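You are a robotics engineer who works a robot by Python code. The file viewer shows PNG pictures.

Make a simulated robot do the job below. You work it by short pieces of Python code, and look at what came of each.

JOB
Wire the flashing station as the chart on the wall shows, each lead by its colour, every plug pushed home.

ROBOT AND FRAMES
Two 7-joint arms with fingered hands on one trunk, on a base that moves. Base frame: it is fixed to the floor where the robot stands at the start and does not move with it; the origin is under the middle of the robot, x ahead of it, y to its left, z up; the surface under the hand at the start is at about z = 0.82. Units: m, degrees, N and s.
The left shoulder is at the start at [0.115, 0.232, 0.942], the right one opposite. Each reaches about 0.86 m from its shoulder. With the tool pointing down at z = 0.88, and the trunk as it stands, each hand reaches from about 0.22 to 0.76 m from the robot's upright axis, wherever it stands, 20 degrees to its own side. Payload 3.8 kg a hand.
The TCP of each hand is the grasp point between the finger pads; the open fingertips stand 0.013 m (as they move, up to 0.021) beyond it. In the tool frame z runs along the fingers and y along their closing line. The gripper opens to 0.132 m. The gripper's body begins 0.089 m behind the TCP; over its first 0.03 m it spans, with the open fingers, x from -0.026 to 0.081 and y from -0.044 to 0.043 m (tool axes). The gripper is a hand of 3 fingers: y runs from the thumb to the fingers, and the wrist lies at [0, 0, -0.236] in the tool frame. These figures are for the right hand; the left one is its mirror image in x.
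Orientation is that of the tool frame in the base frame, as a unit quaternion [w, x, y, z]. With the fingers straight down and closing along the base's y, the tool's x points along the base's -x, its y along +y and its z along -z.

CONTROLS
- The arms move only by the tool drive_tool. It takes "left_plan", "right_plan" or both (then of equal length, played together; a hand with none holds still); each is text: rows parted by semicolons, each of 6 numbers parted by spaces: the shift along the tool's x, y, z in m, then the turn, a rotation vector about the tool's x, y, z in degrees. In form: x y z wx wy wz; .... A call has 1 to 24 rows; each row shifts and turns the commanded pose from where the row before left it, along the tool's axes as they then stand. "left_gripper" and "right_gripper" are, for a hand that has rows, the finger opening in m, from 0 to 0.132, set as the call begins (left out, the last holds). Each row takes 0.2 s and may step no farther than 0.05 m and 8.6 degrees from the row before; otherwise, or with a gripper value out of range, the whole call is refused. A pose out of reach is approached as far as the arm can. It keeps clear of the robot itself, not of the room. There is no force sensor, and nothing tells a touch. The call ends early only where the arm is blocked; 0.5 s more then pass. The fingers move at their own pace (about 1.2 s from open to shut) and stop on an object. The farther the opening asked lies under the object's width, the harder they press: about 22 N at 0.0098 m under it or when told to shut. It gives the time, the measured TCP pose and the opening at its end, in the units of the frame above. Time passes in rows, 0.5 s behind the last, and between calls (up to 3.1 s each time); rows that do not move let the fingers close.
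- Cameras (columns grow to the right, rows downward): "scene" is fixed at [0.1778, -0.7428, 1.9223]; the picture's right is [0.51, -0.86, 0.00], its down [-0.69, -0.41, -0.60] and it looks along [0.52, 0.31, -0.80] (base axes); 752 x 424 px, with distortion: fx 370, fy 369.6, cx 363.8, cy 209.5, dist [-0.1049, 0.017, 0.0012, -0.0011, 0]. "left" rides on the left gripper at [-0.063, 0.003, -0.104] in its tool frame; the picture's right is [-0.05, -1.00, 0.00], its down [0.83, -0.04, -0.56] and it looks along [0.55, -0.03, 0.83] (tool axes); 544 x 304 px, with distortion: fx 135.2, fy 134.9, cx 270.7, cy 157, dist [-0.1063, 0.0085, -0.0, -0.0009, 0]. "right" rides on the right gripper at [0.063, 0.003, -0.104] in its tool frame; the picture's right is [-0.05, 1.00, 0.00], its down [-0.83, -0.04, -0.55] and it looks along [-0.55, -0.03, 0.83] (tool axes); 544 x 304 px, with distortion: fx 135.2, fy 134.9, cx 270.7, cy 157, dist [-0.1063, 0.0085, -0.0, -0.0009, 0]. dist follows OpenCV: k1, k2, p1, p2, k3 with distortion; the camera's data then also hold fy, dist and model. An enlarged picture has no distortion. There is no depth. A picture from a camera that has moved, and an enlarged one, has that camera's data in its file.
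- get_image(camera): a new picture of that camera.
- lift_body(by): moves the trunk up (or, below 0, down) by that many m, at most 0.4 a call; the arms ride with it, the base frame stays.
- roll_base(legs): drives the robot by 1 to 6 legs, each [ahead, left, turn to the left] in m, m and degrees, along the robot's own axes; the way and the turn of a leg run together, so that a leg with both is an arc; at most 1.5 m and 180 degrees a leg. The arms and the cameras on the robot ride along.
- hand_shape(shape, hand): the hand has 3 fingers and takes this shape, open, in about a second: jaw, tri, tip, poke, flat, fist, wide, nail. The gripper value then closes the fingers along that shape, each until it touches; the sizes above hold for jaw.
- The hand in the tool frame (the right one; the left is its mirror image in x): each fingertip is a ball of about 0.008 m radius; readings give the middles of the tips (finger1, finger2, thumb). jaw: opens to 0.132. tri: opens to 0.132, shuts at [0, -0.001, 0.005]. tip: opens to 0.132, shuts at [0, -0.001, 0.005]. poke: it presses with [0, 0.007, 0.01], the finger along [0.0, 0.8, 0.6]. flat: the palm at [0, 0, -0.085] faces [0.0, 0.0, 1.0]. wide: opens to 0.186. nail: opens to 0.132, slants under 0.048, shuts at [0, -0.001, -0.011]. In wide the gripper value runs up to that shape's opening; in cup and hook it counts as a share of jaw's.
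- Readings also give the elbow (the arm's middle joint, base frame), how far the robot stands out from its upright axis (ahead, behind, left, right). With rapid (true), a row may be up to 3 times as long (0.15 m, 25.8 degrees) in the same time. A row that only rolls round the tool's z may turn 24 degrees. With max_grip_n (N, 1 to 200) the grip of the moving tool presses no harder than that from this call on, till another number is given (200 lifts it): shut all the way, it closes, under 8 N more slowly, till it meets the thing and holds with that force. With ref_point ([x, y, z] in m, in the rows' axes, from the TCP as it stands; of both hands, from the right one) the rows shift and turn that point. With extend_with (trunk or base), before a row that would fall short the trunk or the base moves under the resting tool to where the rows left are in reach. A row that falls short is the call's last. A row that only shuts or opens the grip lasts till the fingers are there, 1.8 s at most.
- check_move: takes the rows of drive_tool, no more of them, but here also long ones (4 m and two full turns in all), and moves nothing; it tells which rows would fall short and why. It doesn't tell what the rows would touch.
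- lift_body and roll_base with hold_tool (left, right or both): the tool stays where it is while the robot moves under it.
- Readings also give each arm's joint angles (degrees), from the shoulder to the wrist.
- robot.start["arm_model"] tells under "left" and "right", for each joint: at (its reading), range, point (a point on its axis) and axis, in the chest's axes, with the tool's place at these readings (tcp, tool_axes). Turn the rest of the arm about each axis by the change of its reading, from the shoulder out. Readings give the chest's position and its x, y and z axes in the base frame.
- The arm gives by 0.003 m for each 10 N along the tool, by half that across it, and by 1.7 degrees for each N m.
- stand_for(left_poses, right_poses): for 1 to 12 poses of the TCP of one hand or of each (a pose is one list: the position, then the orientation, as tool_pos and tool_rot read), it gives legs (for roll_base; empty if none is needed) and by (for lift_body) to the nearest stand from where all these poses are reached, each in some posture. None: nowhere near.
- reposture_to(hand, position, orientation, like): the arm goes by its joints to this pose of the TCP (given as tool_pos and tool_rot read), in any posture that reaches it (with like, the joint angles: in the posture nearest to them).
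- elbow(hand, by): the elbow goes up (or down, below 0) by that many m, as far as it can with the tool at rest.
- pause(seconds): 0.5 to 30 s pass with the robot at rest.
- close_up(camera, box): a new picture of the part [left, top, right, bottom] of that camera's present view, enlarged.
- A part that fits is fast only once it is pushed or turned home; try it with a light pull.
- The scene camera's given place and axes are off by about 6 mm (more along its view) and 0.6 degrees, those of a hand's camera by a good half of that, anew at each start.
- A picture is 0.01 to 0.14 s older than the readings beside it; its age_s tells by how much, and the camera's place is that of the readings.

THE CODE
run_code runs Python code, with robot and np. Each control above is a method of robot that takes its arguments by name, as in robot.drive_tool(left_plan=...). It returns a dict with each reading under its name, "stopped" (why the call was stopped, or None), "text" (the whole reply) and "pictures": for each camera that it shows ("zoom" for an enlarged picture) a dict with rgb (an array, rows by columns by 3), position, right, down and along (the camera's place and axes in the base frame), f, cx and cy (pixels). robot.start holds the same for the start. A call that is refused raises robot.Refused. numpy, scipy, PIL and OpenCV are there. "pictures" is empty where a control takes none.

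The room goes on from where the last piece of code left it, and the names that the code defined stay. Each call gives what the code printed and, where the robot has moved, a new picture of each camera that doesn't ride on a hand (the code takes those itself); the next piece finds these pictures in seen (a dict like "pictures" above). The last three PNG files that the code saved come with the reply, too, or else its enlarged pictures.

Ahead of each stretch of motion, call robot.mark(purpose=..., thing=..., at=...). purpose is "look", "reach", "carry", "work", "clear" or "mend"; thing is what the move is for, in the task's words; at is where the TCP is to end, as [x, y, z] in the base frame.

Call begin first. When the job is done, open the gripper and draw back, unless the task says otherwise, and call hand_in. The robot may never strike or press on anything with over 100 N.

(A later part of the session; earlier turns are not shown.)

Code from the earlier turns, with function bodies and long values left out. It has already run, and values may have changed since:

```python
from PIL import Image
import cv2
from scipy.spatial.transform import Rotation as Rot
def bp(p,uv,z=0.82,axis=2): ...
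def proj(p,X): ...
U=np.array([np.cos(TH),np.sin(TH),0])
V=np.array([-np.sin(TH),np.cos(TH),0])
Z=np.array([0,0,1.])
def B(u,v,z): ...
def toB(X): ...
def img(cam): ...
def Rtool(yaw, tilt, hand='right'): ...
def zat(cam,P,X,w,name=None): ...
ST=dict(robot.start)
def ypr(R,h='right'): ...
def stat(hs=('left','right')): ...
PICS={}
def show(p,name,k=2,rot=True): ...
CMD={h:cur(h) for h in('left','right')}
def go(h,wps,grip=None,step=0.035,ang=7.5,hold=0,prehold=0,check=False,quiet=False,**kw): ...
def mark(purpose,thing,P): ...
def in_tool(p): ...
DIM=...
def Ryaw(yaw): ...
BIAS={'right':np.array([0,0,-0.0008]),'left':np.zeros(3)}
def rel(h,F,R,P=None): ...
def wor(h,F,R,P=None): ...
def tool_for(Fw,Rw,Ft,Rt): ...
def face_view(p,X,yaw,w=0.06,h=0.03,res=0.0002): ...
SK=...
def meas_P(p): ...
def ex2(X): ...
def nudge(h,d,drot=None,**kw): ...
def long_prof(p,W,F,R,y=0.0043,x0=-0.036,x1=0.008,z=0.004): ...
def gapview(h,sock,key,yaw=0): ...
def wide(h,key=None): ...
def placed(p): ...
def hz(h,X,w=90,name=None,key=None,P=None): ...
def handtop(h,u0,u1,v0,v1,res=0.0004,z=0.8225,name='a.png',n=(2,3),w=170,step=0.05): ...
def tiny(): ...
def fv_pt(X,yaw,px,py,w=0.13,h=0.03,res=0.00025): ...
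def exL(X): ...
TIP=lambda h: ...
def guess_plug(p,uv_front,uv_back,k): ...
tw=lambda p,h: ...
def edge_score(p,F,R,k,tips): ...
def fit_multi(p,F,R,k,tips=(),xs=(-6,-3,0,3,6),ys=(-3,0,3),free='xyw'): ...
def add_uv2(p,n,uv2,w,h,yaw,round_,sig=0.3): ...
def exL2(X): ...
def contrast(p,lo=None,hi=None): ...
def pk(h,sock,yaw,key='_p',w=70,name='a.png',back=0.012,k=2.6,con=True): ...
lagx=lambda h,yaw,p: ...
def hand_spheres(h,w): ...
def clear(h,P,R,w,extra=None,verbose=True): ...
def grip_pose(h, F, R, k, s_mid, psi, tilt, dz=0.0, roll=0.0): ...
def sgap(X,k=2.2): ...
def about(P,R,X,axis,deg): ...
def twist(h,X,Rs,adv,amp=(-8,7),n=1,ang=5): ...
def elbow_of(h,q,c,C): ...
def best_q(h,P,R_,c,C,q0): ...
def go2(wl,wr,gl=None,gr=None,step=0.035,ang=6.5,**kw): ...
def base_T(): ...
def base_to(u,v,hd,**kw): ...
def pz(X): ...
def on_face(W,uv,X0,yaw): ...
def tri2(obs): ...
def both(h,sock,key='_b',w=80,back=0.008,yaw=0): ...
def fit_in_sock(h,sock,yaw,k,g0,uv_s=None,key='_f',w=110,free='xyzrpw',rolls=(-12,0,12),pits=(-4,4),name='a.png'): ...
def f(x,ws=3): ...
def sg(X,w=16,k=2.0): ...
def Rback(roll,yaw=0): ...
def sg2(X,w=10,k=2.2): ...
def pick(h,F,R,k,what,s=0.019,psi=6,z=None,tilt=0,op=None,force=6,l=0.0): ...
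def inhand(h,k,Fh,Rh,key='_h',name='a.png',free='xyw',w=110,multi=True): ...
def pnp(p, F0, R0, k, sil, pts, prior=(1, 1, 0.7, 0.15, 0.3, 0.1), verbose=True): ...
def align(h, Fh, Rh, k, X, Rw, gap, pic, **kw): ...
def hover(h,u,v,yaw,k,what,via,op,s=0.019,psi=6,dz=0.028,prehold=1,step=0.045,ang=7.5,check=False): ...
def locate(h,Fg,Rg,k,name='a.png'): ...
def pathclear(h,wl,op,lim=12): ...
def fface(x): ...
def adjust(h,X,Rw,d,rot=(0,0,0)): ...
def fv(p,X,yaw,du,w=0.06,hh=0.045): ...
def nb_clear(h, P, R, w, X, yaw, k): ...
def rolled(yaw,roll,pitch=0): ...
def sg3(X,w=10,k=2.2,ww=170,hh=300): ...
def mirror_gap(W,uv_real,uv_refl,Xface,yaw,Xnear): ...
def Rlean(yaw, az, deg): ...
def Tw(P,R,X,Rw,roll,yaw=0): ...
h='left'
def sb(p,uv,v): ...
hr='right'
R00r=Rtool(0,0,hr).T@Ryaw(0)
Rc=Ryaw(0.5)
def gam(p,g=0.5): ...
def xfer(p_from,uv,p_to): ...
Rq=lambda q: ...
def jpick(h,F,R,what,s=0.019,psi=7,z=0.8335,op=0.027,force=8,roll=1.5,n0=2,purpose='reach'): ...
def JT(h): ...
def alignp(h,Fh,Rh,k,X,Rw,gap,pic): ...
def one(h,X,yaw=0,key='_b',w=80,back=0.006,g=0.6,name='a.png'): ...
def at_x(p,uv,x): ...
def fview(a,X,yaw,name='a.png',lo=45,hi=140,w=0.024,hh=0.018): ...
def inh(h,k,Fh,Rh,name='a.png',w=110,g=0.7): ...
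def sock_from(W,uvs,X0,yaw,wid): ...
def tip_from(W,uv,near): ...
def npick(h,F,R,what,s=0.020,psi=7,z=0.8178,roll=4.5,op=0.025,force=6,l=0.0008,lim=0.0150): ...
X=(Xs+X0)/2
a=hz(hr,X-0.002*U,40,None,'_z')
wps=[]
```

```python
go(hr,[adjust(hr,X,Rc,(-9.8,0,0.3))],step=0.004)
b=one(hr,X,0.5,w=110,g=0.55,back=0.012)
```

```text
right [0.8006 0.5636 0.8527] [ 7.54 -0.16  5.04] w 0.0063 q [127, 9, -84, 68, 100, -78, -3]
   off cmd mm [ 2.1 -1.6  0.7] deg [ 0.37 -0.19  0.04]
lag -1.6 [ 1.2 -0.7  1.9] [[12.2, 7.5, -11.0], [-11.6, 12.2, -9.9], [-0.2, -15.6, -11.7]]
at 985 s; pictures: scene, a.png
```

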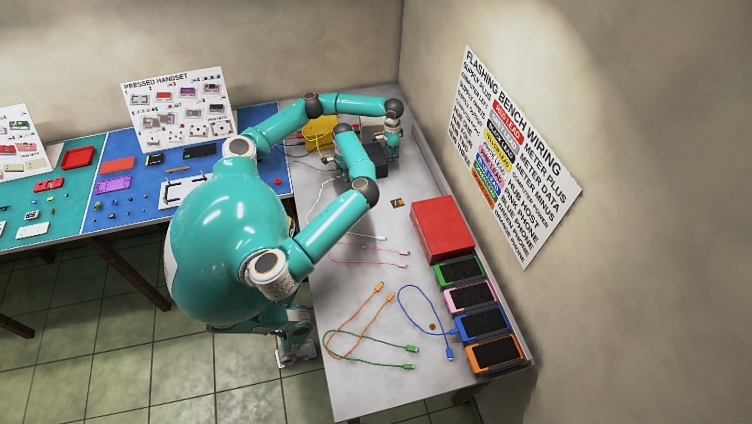

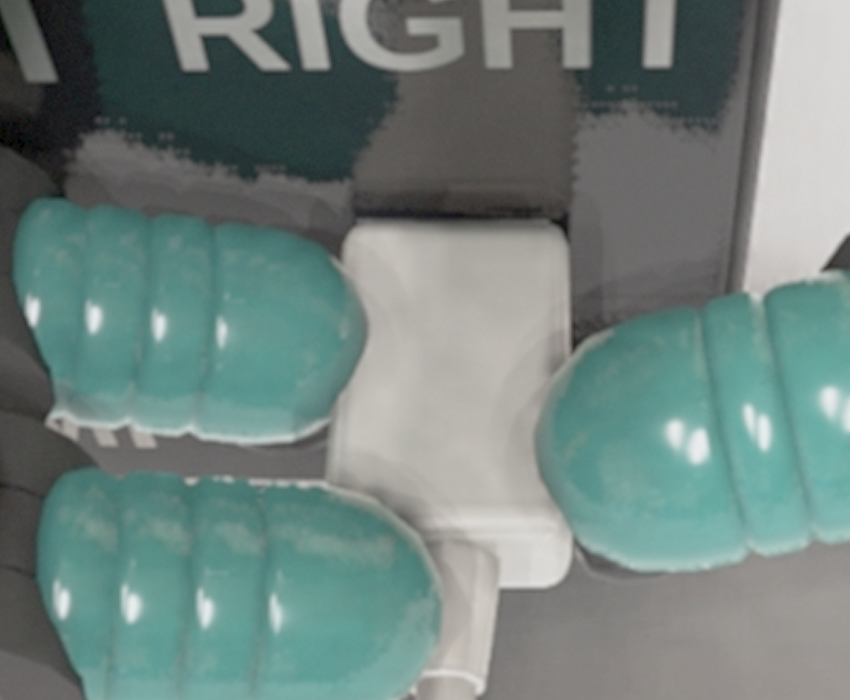

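```python
P0,R0=adjust(hr,X,Rc,(3.0,0,1.0))
mark('clear','white lead, big plug',P0+0.05*Z-0.01*U)
go(hr,[(P0,R0)],grip=0.021,quiet=True,hold=1)
go(hr,[(P0+0.016*Z-0.002*U,R0),(P0+0.045*Z-0.022*U,Rtool(6,0,hr))],step=0.02)
a=hz(hr,X+0.04*V-0.01*U,190,None,'_t');show(gam(a,0.6),'a.png',rot=False)
im=face_view(placed(a),X+0.04*V+0.004*Z,0.5,0.12,0.05,0.0001);Image.fromarray((255*(im/255.)**0.6).astype(np.uint8)).save('b.png')
zz=zat('scene',img('scene'),B(0.80,0.60,0.865),40,'c.png')
```

```text
right [0.7758 0.5626 0.8974] [6.13 0.14 0.29] w 0.0224 q [134, 6, -82, 67, 105, -85, 0]
   off cmd mm [-3.7 -2.6 -0.6] deg [ 0.31 -0.11  0.13]
at 992 s; pictures: scene, a.png, b.png, c.png
```

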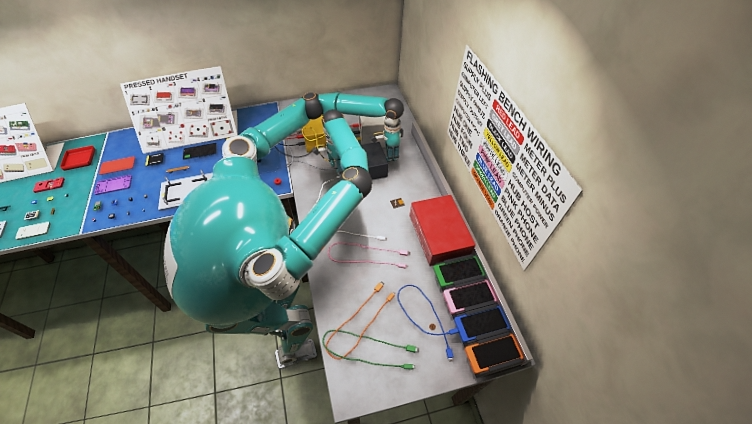

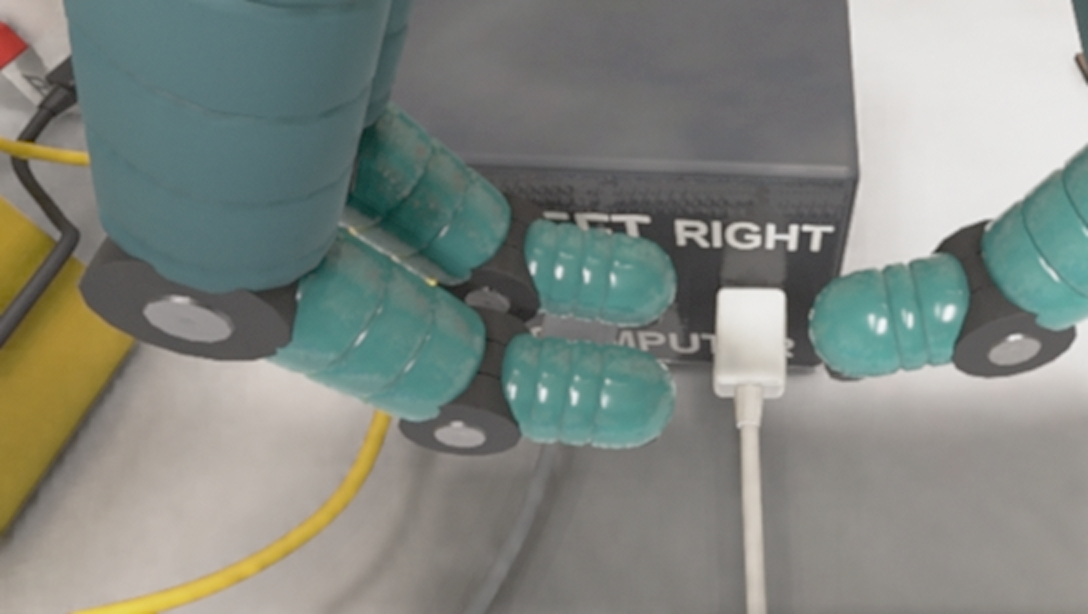

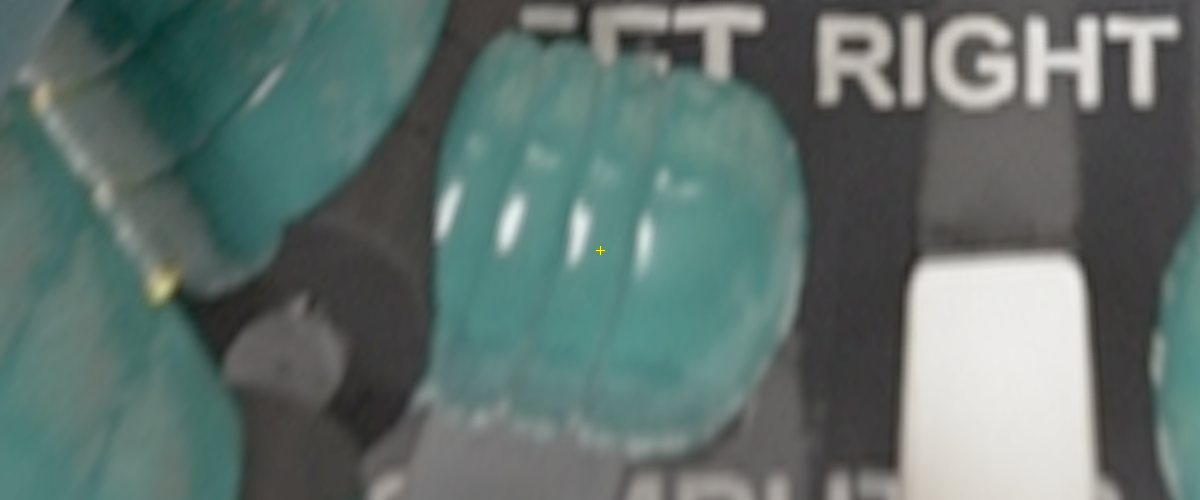

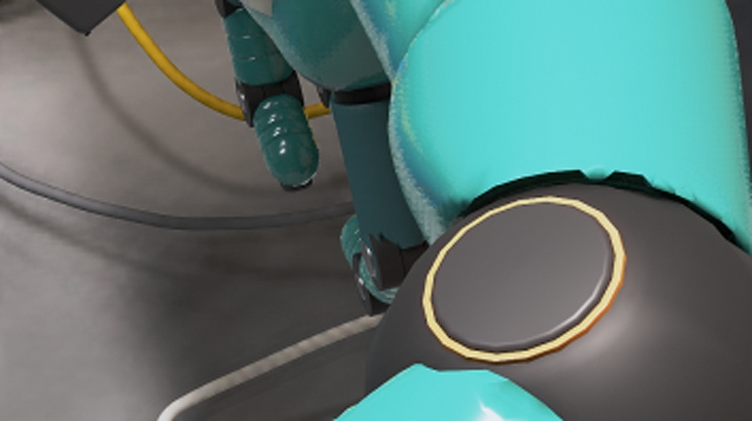

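```python
mark('reach','white lead, small plug',B(0.855,0.285,0.845))
go(hr,[(B(0.785,0.49,0.90),Rtool(6,0,hr))],step=0.04)
a=hz(hr,X+0.04*V-0.01*U,170,None,'_t');show(gam(a,0.6),'a.png',rot=False)
im=face_view(placed(a),X+0.04*V+0.004*Z,0.5,0.12,0.05,0.0001);Image.fromarray((255*(im/255.)**0.6).astype(np.uint8)).save('b.png')
zz=zat('scene',img('scene'),B(0.80,0.60,0.865),40,'c.png')
```

```text
right [0.7836 0.4904 0.8991] [6.24 0.35 0.37] w 0.0216 q [132, 21, -83, 87, 105, -83, 6]
   off cmd mm [-1.4  0.4 -0.9] deg [ 0.41 -0.31  0.24]
at 997 s; pictures: scene, a.png, b.png, c.png
```

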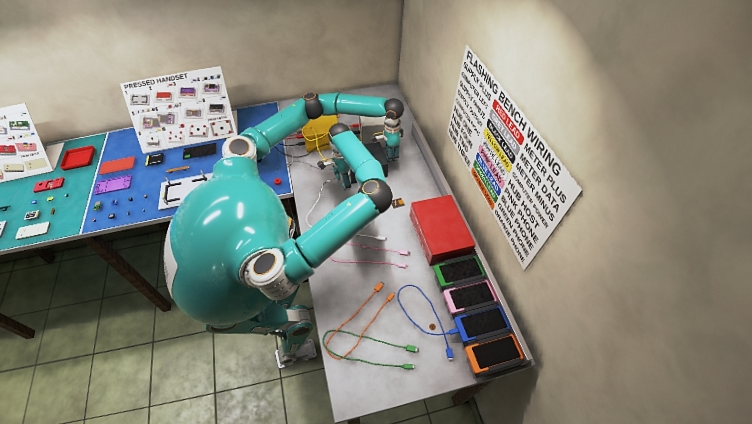

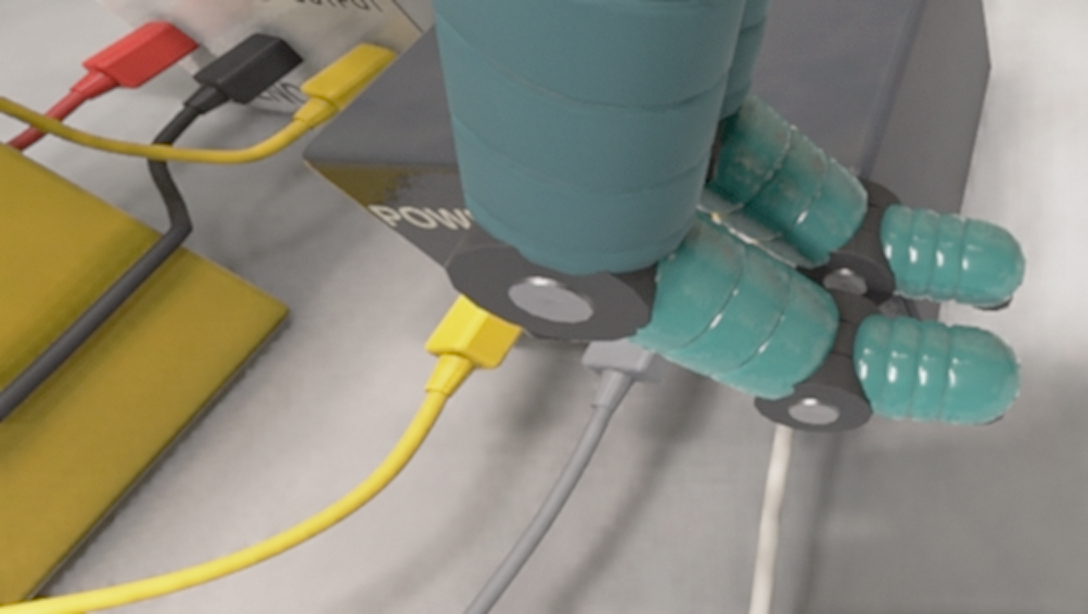

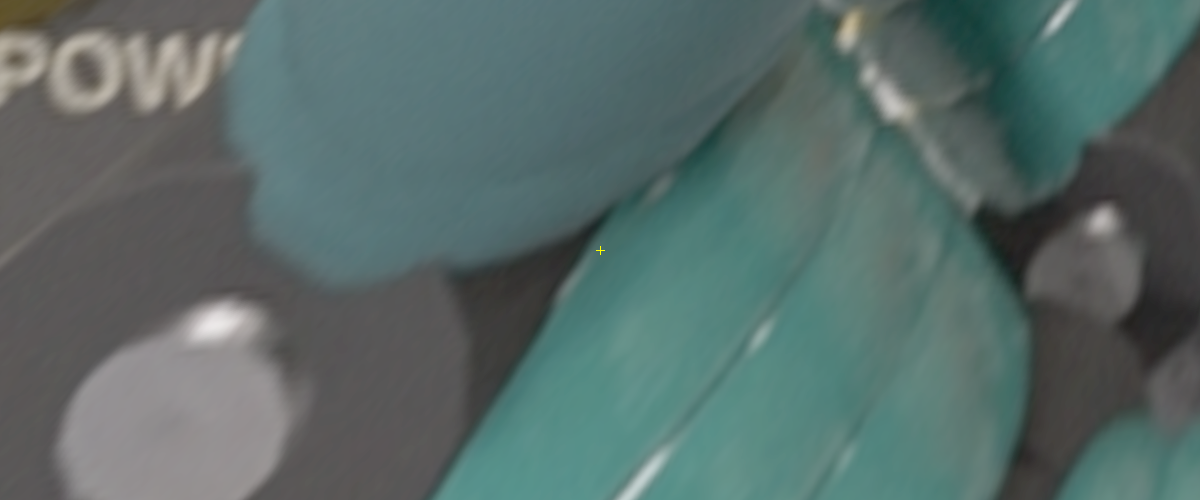

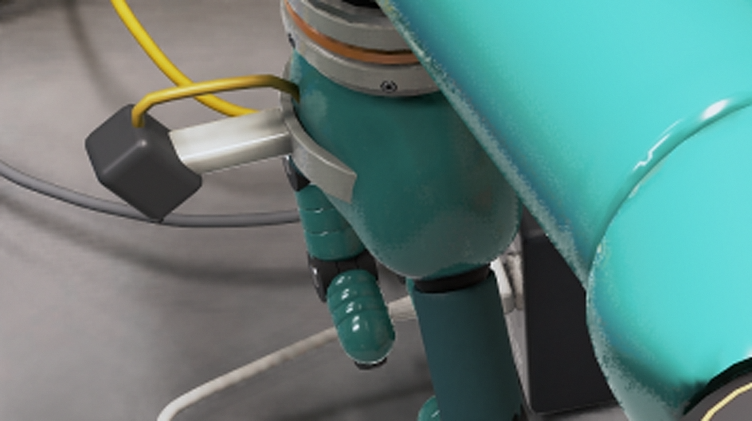

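```python
sc=img('scene');zs=zat('scene',sc,B(0.88,0.29,0.825),60,'a.png')
print(toB(bp(placed(a),np.array((622,358))/2,0.8645)).round(4))
```

```text
[0.7954 0.602  0.8645]
at 999 s; pictures: a.png
```

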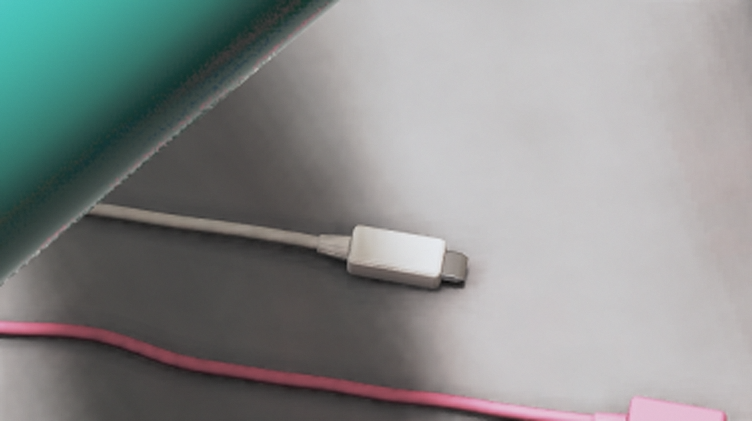

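```python
def from_scene(zs,front,rear,z=0.8285):
    f_=toB(bp(zs,np.array(front,float),z));r_=toB(bp(zs,np.array(rear,float),z));c=(f_+r_)/2
    return c[0]-0.012,c[1]-0.005,np.degrees(np.arctan2(f_[1]-r_[1],f_[0]-r_[0]))
u_,v_,y_=from_scene(zs,(443,258),(351,243));print(u_,v_,y_)
F,R=hover(hr,u_,v_,y_,'C','white lead, small plug',[(B(0.835,0.35,0.875),Rtool(y_+6,0,hr))],0.022,s=0.0195,psi=6,prehold=0)
zz=zat('scene',img('scene'),B(0.81,0.61,0.862),30,'b.png')
```

```text
0.8697786568822929 0.26799718412546575 -24.807685020179235
right [0.8652 0.2692 0.8457] [-18.51   0.07   0.32] w 0.0219 q [122, 58, -90, 114, 98, -76, 18]
   off cmd mm [ 1.2 -1.5 -0.8] deg [ 0.28 -0.17  0.3 ]
score 5.0 fit {'x': np.float64(0.53), 'y': np.float64(-0.05), 'w': np.float64(-0.27)} n 80 rms 0.4
[0.8823 0.2667 0.8245] -25.9
at 1005 s; pictures: scene, a.png, b.png
```

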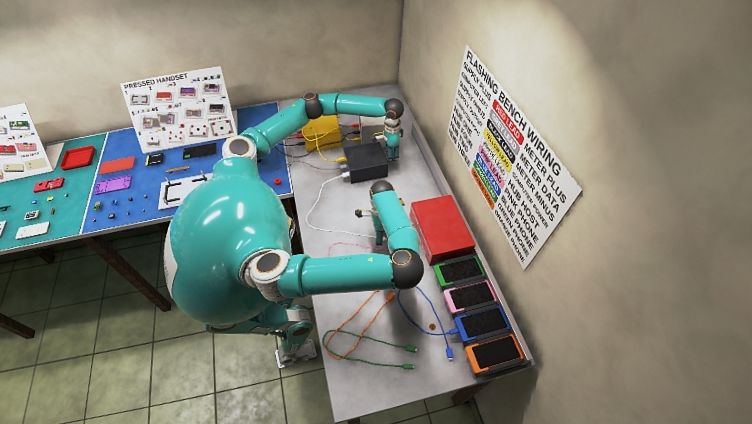

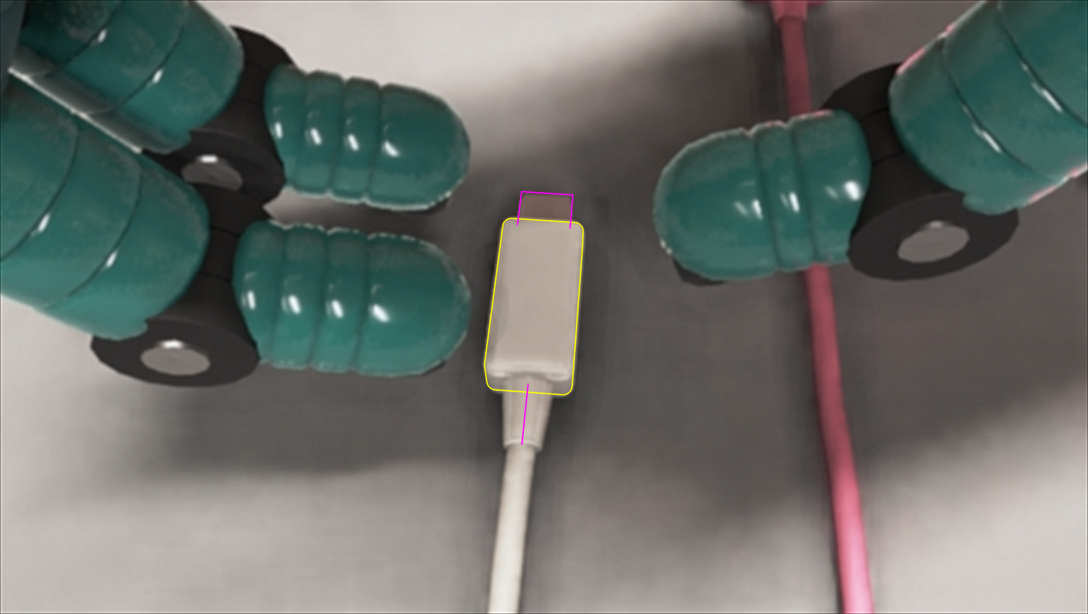

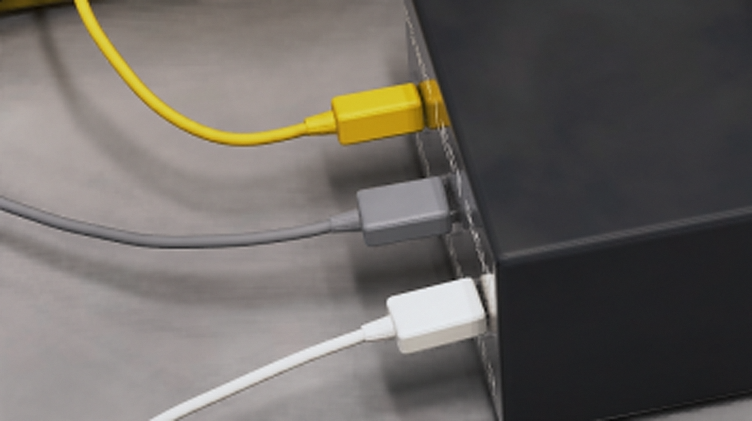

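```python
w0=npick(hr,F,R,'white lead, small plug',s=0.020,psi=6.5,z=0.8172,roll=2.5,op=0.021)
Fh,Rh=rel(hr,F,R)
if w0<0.0125:
    P0,R0=CMD[hr]
    mark('carry','white lead, small plug to HUB HOST',SK['hH']-0.035*U-0.009*Z)
    go(hr,[(P0+0.016*Z,R0)],step=0.008,prehold=1)
    Fh,Rh=inhand(hr,'C',np.array([Fh[0],-0.003,-0.0095]),Rh)
```

```text
{}
right [0.8654 0.2736 0.8176] [-19.17   0.29   2.76] w 0.022 q [118, 58, -92, 115, 93, -72, 20]
   off cmd mm [ 0.9 -2.2  0.4] deg [ 0.26 -0.09  0.23]
0.0079 [[11.8, 11.0, -10.3], [-12.0, 10.1, -10.5], [0.6, -15.2, -13.0]]
right [0.8651 0.2736 0.8329] [-19.17   0.23   2.85] w 0.0075 q [120, 58, -90, 115, 94, -73, 20]
   off cmd mm [ 0.6 -2.2 -0.3] deg [ 0.37 -0.07  0.23]
score 4.94 fit {'x': np.float64(0.0), 'y': np.float64(-0.01), 'w': np.float64(-0.09)} n 43 rms 0.51
in hand [-17.2  -4.2  -9.6] rpw [ -2.5   0.  -10.7] [[11.8, 11.0, -10.3], [-12.0, 10.1, -10.5], [-0.3, -14.5, -11.9]]
at 1011 s; pictures: scene, a.png
```

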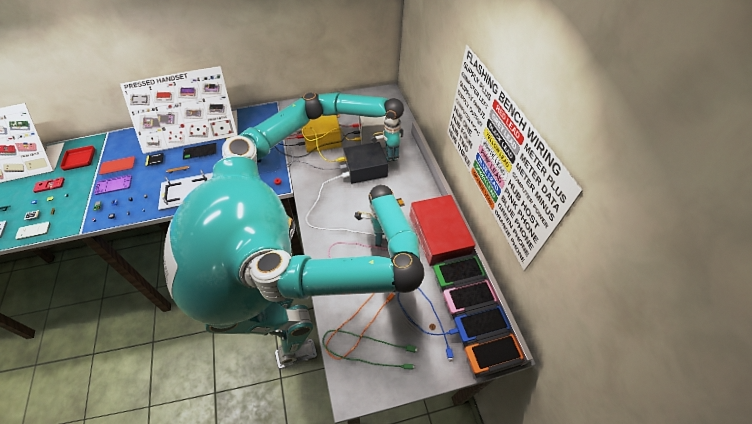

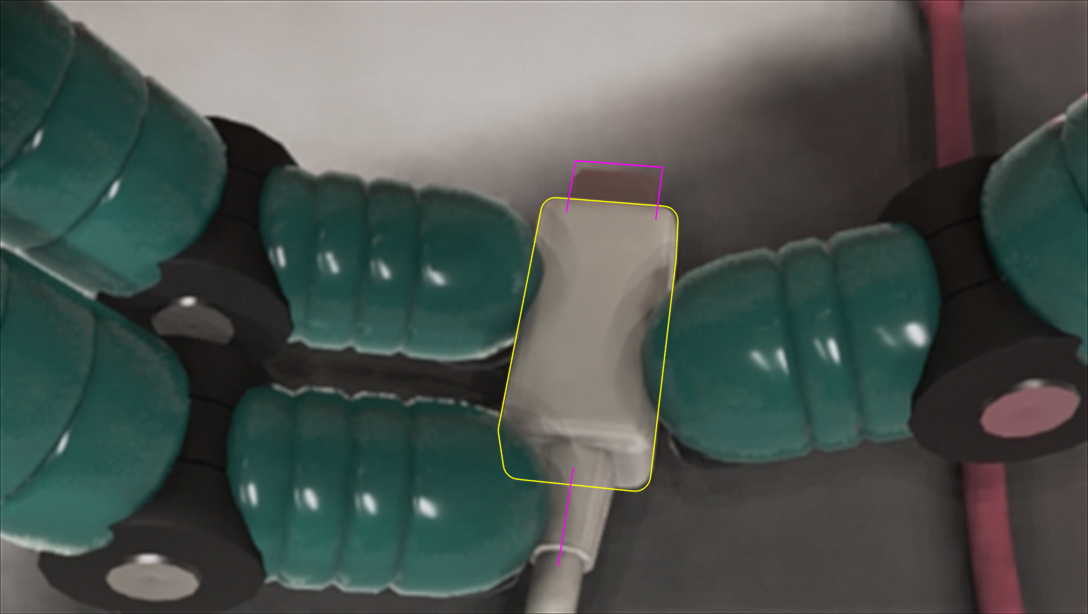

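```python
T=in_tool(PICS['_h'])
sil=np.array([(570,199),(650,205),(541,215),(504,405),(678,230),(651,470),(625,487)])/2
pts=[((6.3,3.9,0.9),(578/2,169/2)),((6.3,-3.9,0.9),(657/2,173/2)),((-35.2,0,0),(563/2,562/2))]
F1,R1=pnp(T,Fh,Rh,'C',sil,pts,prior=(1,1,0.7,0.08,0.15,0.05))
e_=Rot.from_matrix(R00r.T@R1).as_euler('xyz',degrees=True);print((F1*1e3).round(1),e_.round(1))
def debias(F1,R1,k,dp=-2.5):
    tp=np.array([DIM[k]['l'],0,0.0018 if k=='A' else 0.0009]);tipH=F1+R1@tp
    Rh=R1@Rot.from_rotvec([0,dp,0],degrees=True).as_matrix();return tipH-Rh@tp,Rh
Fh,Rh=debias(F1,R1,'C')
R0w=Ryaw(0);X=SK['hH']
Pt,Rt=tool_for(X-(0.0065+0.009)*U,R0w,Fh,Rh);print(toB(Pt),ypr(Rt,hr))
wr=[(B(0.90,0.295,0.85),Rtool(-3,0,hr)),(Pt-BIAS[hr]-0.012*U+0.001*Z,Rt),(Pt-BIAS[hr]+0.001*Z,Rt)]
pathclear(hr,wr,0.01,lim=6)
go(hr,wr,step=0.025)
a=hz(hr,TIP(hr)+0.004*U,110,None,'_h');W=placed(a);T=in_tool(a)
show(gam(a,0.7),'a.png',rot=False)
print(np.round(np.array(ST[hr+'_fingertips'])*1e3,1).tolist(),toB(meas_P(a)-a['cmd'][0]))
for pt in[(6.3,3.9,0.9),(6.3,-3.9,0.9),(-35.2,0,0)]:print(proj(T,F1+R1@np.array(pt)*1e-3)*2)
zz=zat('scene',img('scene'),X,40,'b.png')
```

```text
pnp [ 0.3  0.  -0.6  0.6  1.5  0.5] rms 0.63
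[-17.5  -4.2  -8.9] [ -1.9   1.3 -10.2]
[0.96293937 0.31738649 0.85078074] [10.15091573 -0.84711042  2.09976039]
right [0.9633 0.3143 0.8523] [10.57 -0.76  2.4 ] w 0.0075 q [119, 47, -86, 85, 101, -80, -29]
   off cmd mm [ 0.4 -3.1 -0.3] deg [ 0.32 -0.03  0.42]
[[11.8, 11.0, -10.3], [-12.0, 10.1, -10.5], [-0.3, -14.5, -11.9]] [-3.43129765e-05 -1.90258298e-03 -8.44921539e-04]
[577.74324285 196.85946942]
[658.80139475 203.06230077]
[562.2476314  590.58952317]
at 1018 s; pictures: scene, a.png, b.png
```

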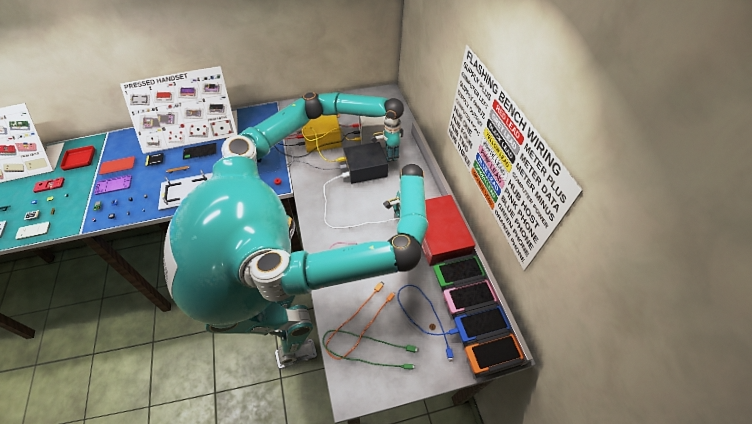

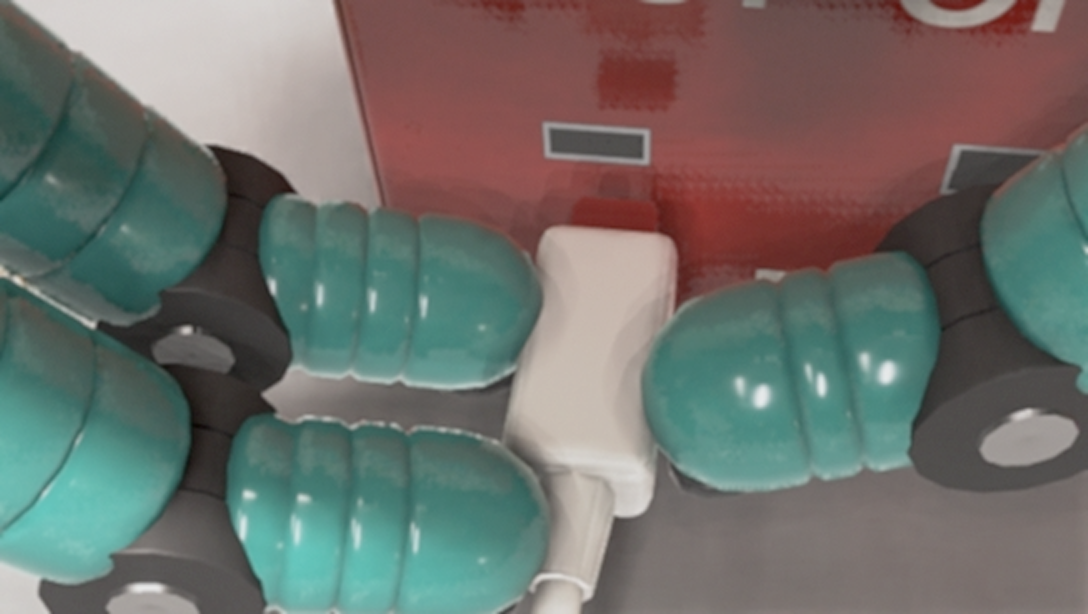

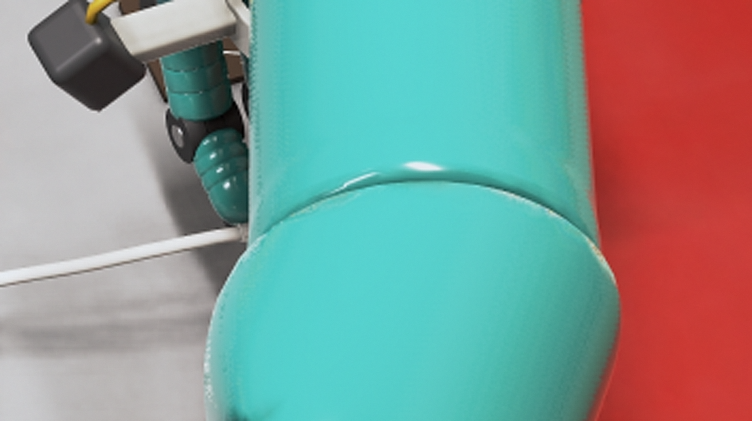

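```python
uvs=[(542.5,121.5),(650.5,127.5),(649.5,165.5),(545,159.5)]
for du in(-0.002,0,0.002,0.004):
    cs=[on_face(W,np.array(uv)/2,X+du*U,0) for uv in uvs];c=np.mean(cs,0);o1=on_face(W,np.array((948,168))/2,X+du*U,0);o2=on_face(W,np.array((1040,150))/2,X+du*U,0);o3=on_face(W,np.array((953,144))/2,X+du*U,0)
    print(du,toB(c).round(4),'w',round((np.linalg.norm(cs[0]-cs[1])+np.linalg.norm(cs[2]-cs[3]))*500,2),'h',round(toB(cs[0]-cs[3])[2]*1e3,2),'to ONE',(toB(c-o1)*1e3).round(2),'slope',round(toB(cs[0]-cs[1])[2]*1e3,2))
Fw,Rw_=wor(hr,F1,R1,a['cmd']);tip=tip_from(W,(617.5,200),Fw+Rw_@np.array([.0063,0,.0009]));print(toB(tip).round(4))
pw=hz(hr,X-0.06*V+0.005*Z,260,None,'hubref');im=face_view(placed(pw),X-0.07*V+0.002*Z,0,0.22,0.09,0.0002);Image.fromarray(im).save('b.png')
```

```text
-0.002 [0.9946 0.319  0.8609] w 10.6 h 5.26 to ONE [-0.   34.08 -0.17] slope -0.22
0 [0.9966 0.3193 0.8589] w 10.83 h 5.38 to ONE [ 0.   34.82 -0.18] slope -0.23
0.002 [0.9986 0.3196 0.8568] w 11.07 h 5.49 to ONE [ 0.   35.57 -0.18] slope -0.23
0.004 [1.0006 0.3198 0.8548] w 11.3 h 5.61 to ONE [ 0.   36.31 -0.18] slope -0.24
[0.9873 0.3161 0.861 ]
at 1021 s; pictures: b.png
```

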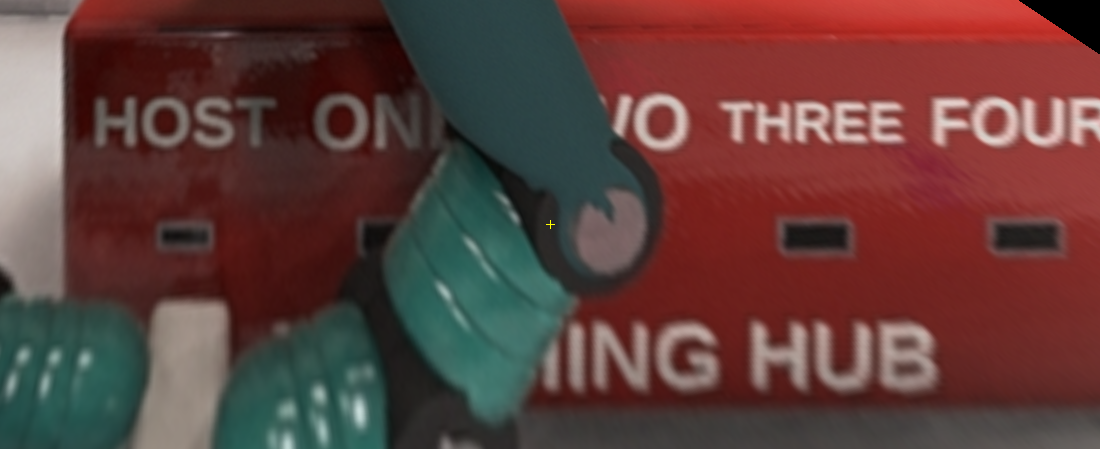

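```python
X=np.mean([on_face(W,np.array(uv)/2,SK['hH']-0.0002*U,0) for uv in uvs],0);SK['hH']=X
d_=R0w.T@(X+0.0009*Z-0.0015*U-tip)*1e3;print(d_.round(1))
mark('work','white lead, small plug into HUB HOST',X-0.018*U-0.009*Z)
go(hr,[adjust(hr,tip,R0w,d_)],step=0.008)
def fview2(a,X,yaw,name='b.png',g=0.7,w=0.024,hh=0.022):
    im=face_view(placed(a),X,yaw,w,hh,w/960).astype(float);im=cv2.GaussianBlur(im,(0,0),2.0)
    im=(im/255)**g*255;lo,hi=np.percentile(im,1),np.percentile(im,97);im=np.clip((im-lo)/(hi-lo)*255,0,255).astype(np.uint8);Image.fromarray(im).save(name)
def peek(h,X,yaw=0,w=48,name='b.png'):
    a=hz(h,X-0.002*U,w,None,'_z');fview2(a,X,yaw,name)
    print('lag',round(lagx(h,yaw,a)*1e3,1),(toB(meas_P(a)-a['cmd'][0])*1e3).round(1),'cam',(Ryaw(yaw).T@(placed(a)['position']-X)*1e3).round(0),np.round(np.array(ST[h+'_fingertips'])*1e3,1).tolist());return a
a=peek(hr,X)
```

```text
[ 7.6  3.1 -1. ]
right [0.9703 0.3183 0.8529] [10.57 -0.76  2.4 ] w 0.0075 q [118, 46, -86, 83, 101, -80, -30]
   off cmd mm [-0.2 -2.3  1.4] deg [ 0.32 -0.03  0.42]
lag -0.0 [ 0.3 -1.  -0.6] cam [-86.  -9.  94.] [[11.8, 11.0, -10.3], [-12.0, 10.1, -10.5], [-0.3, -14.5, -11.9]]
at 1024 s; pictures: scene, b.png
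```

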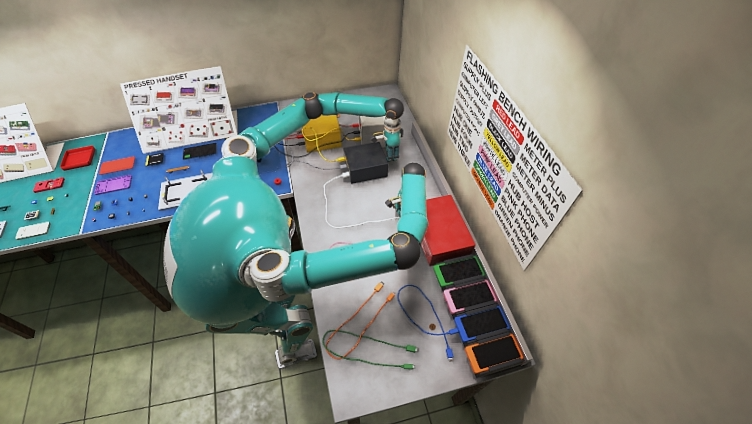

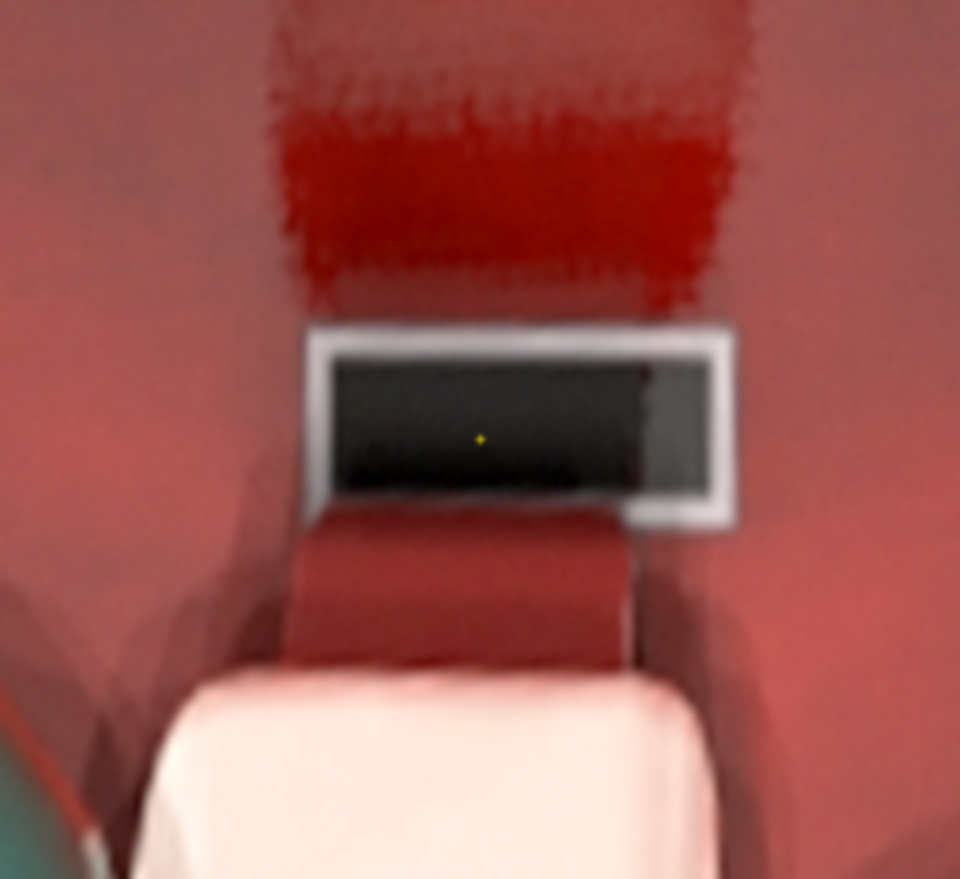

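```python
go(hr,[adjust(hr,X,R0w,(1.2,-1.0,-0.1)),adjust(hr,X,R0w,(4.3,-1.0,-0.1))],step=0.0017)
a=peek(hr,X)
```

```text
right [0.9704 0.319  0.8512] [10.68 -0.76  2.41] w 0.0073 q [118, 46, -86, 82, 101, -80, -31]
   off cmd mm [-4.4 -0.5 -0.2] deg [ 0.32 -0.04  0.53]
lag 4.4 [-4.4 -0.7 -0.5] cam [-81. -10.  95.] [[11.8, 11.0, -10.3], [-12.0, 10.1, -10.5], [-0.1, -14.6, -11.8]]
at 1028 s; pictures: scene, b.png
```

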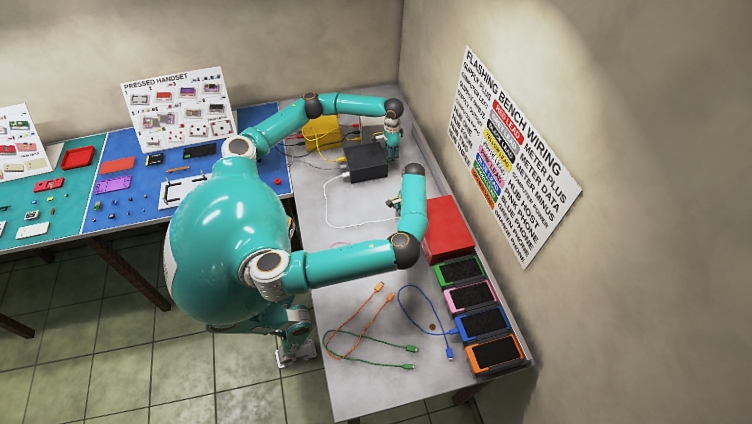

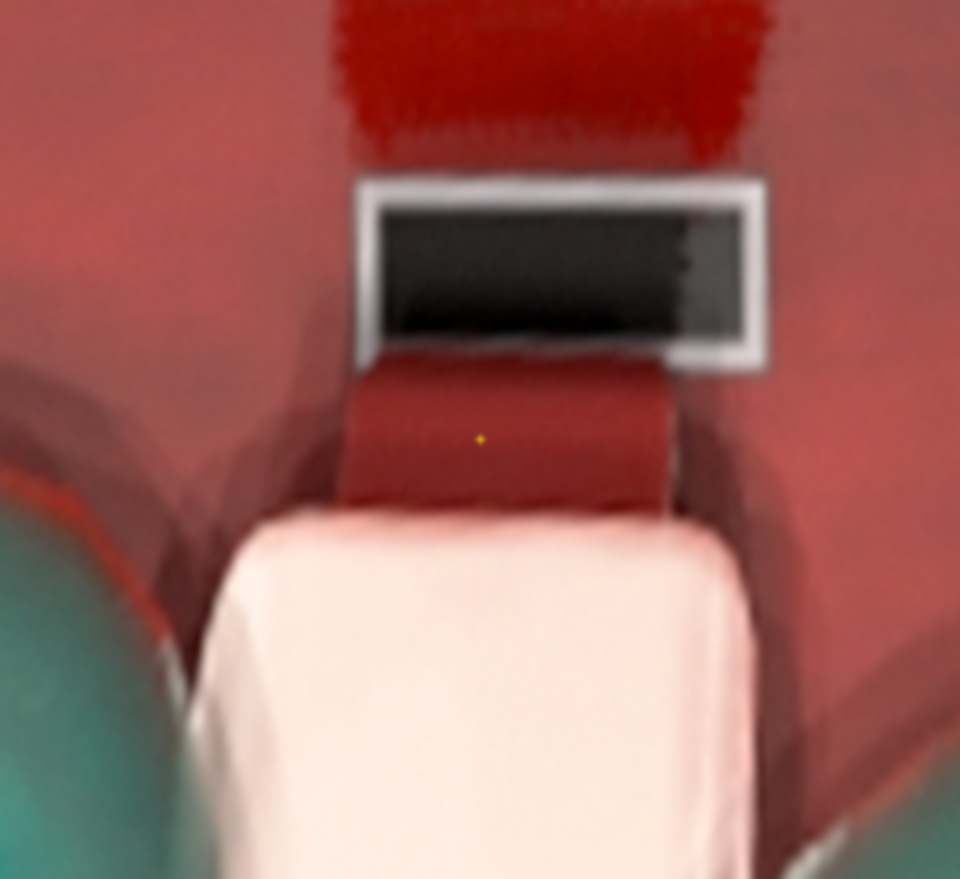

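```python
go(hr,[adjust(hr,X,R0w,(-5.6,0,0)),adjust(hr,X,R0w,(-5.6,0,2.9))],step=0.006)
a=peek(hr,X)
```

```text
right [0.9698 0.3182 0.8537] [10.47 -0.62  2.33] w 0.0067 q [118, 46, -86, 83, 101, -80, -30]
   off cmd mm [ 0.6 -1.3 -0.6] deg [ 0.27 -0.19  0.31]
lag -0.8 [ 1.  -1.9 -1.3] cam [-87. -10.  97.] [[12.0, 9.7, -10.5], [-11.5, 10.0, -10.3], [-0.1, -14.6, -11.8]]
at 1032 s; pictures: scene, b.png
```

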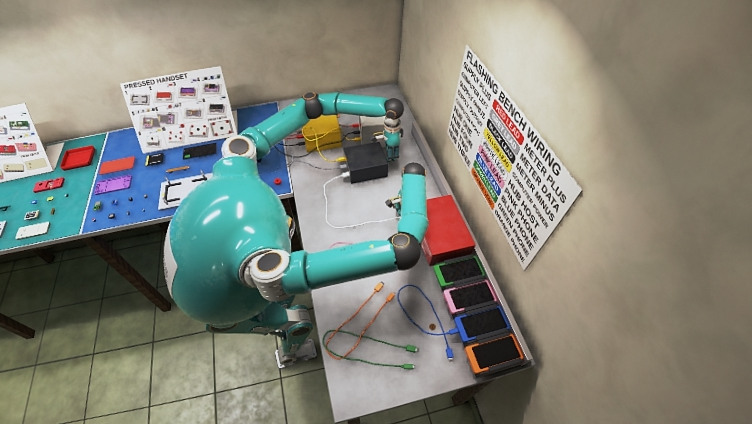

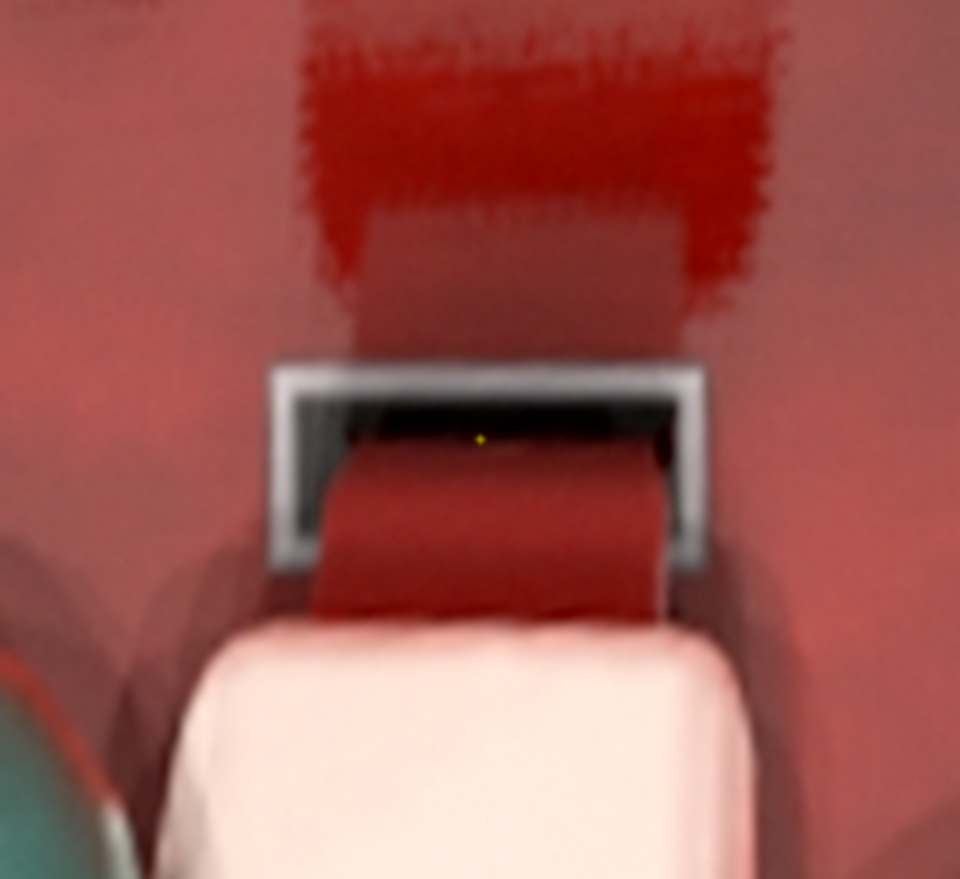

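```python
go(hr,[adjust(hr,X,R0w,(0.2,0.5,0.1)),adjust(hr,X,R0w,(4.2,0.5,0.1))],step=0.0015)
a=peek(hr,X)
```

```text
right [0.9719 0.3186 0.8536] [10.46 -0.72  2.29] w 0.0056 q [119, 46, -87, 82, 102, -80, -30]
   off cmd mm [-1.5 -1.5 -0.8] deg [ 0.21 -0.09  0.31]
lag 1.3 [-1.1 -0.3 -0.7] cam [-82. -10.  97.] [[12.2, 10.3, -10.6], [-11.5, 10.0, -10.3], [1.0, -13.2, -10.8]]
at 1037 s; pictures: scene, b.png
```

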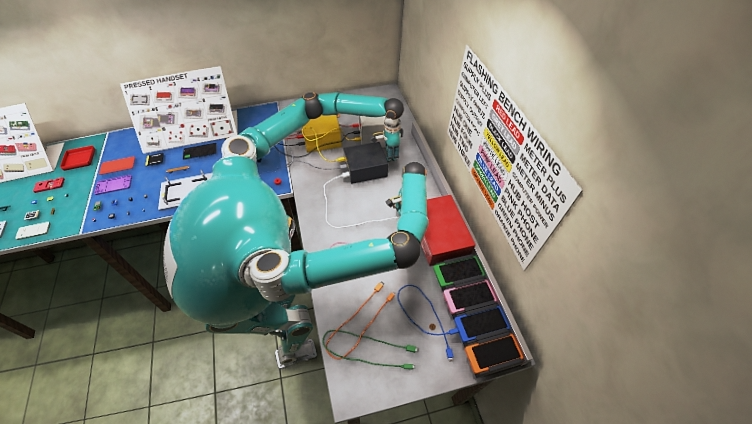

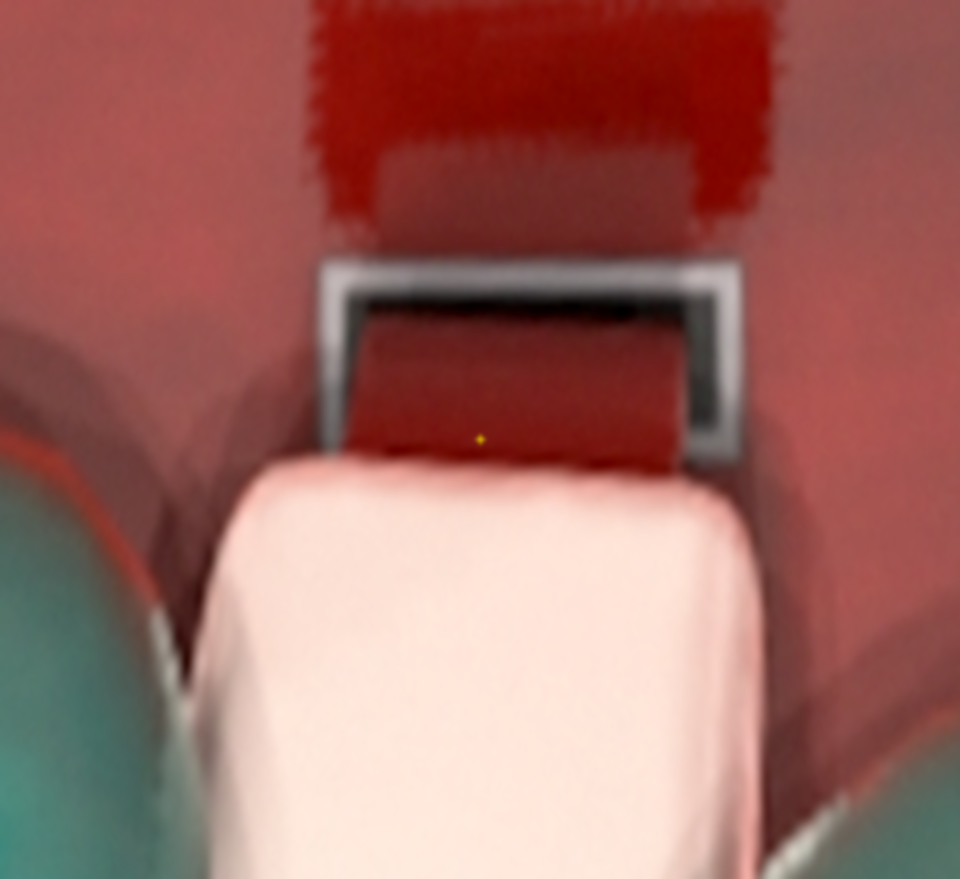

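```python
go(hr,[],grip=0.0,hold=1,max_grip_n=18,quiet=True)
def wig(h,X,Rw,adv,seq=((0,0,2),(-1,0,0),(0,0,-1.5),(1,0,0),(0,0,0)),base=(0,0,0),**kw):
    n=len(seq);return go(h,[adjust(h,X+0.002*Rw[:,0],Rw,(adv*(i+1)/n,0,0),rot=np.array(r_)+np.array(base)) for i,r_ in enumerate(seq)],ang=5,**kw)
wig(hr,X,R0w,6.0,base=(0,0,1.5))
a=peek(hr,X)
```

```text
right [0.9742 0.317  0.8548] [12.13 -0.83  2.38] w 0.005 q [119, 45, -86, 81, 102, -80, -33]
   off cmd mm [-5.2 -2.4  0.4] deg [0.28 0.05 0.48]
lag 4.7 [-4.3 -0.6  0.4] cam [-76. -12.  98.] [[12.8, 9.0, -11.3], [-11.5, 10.0, -10.3], [-0.3, -14.4, -10.9]]
at 1043 s; pictures: scene, b.png
```

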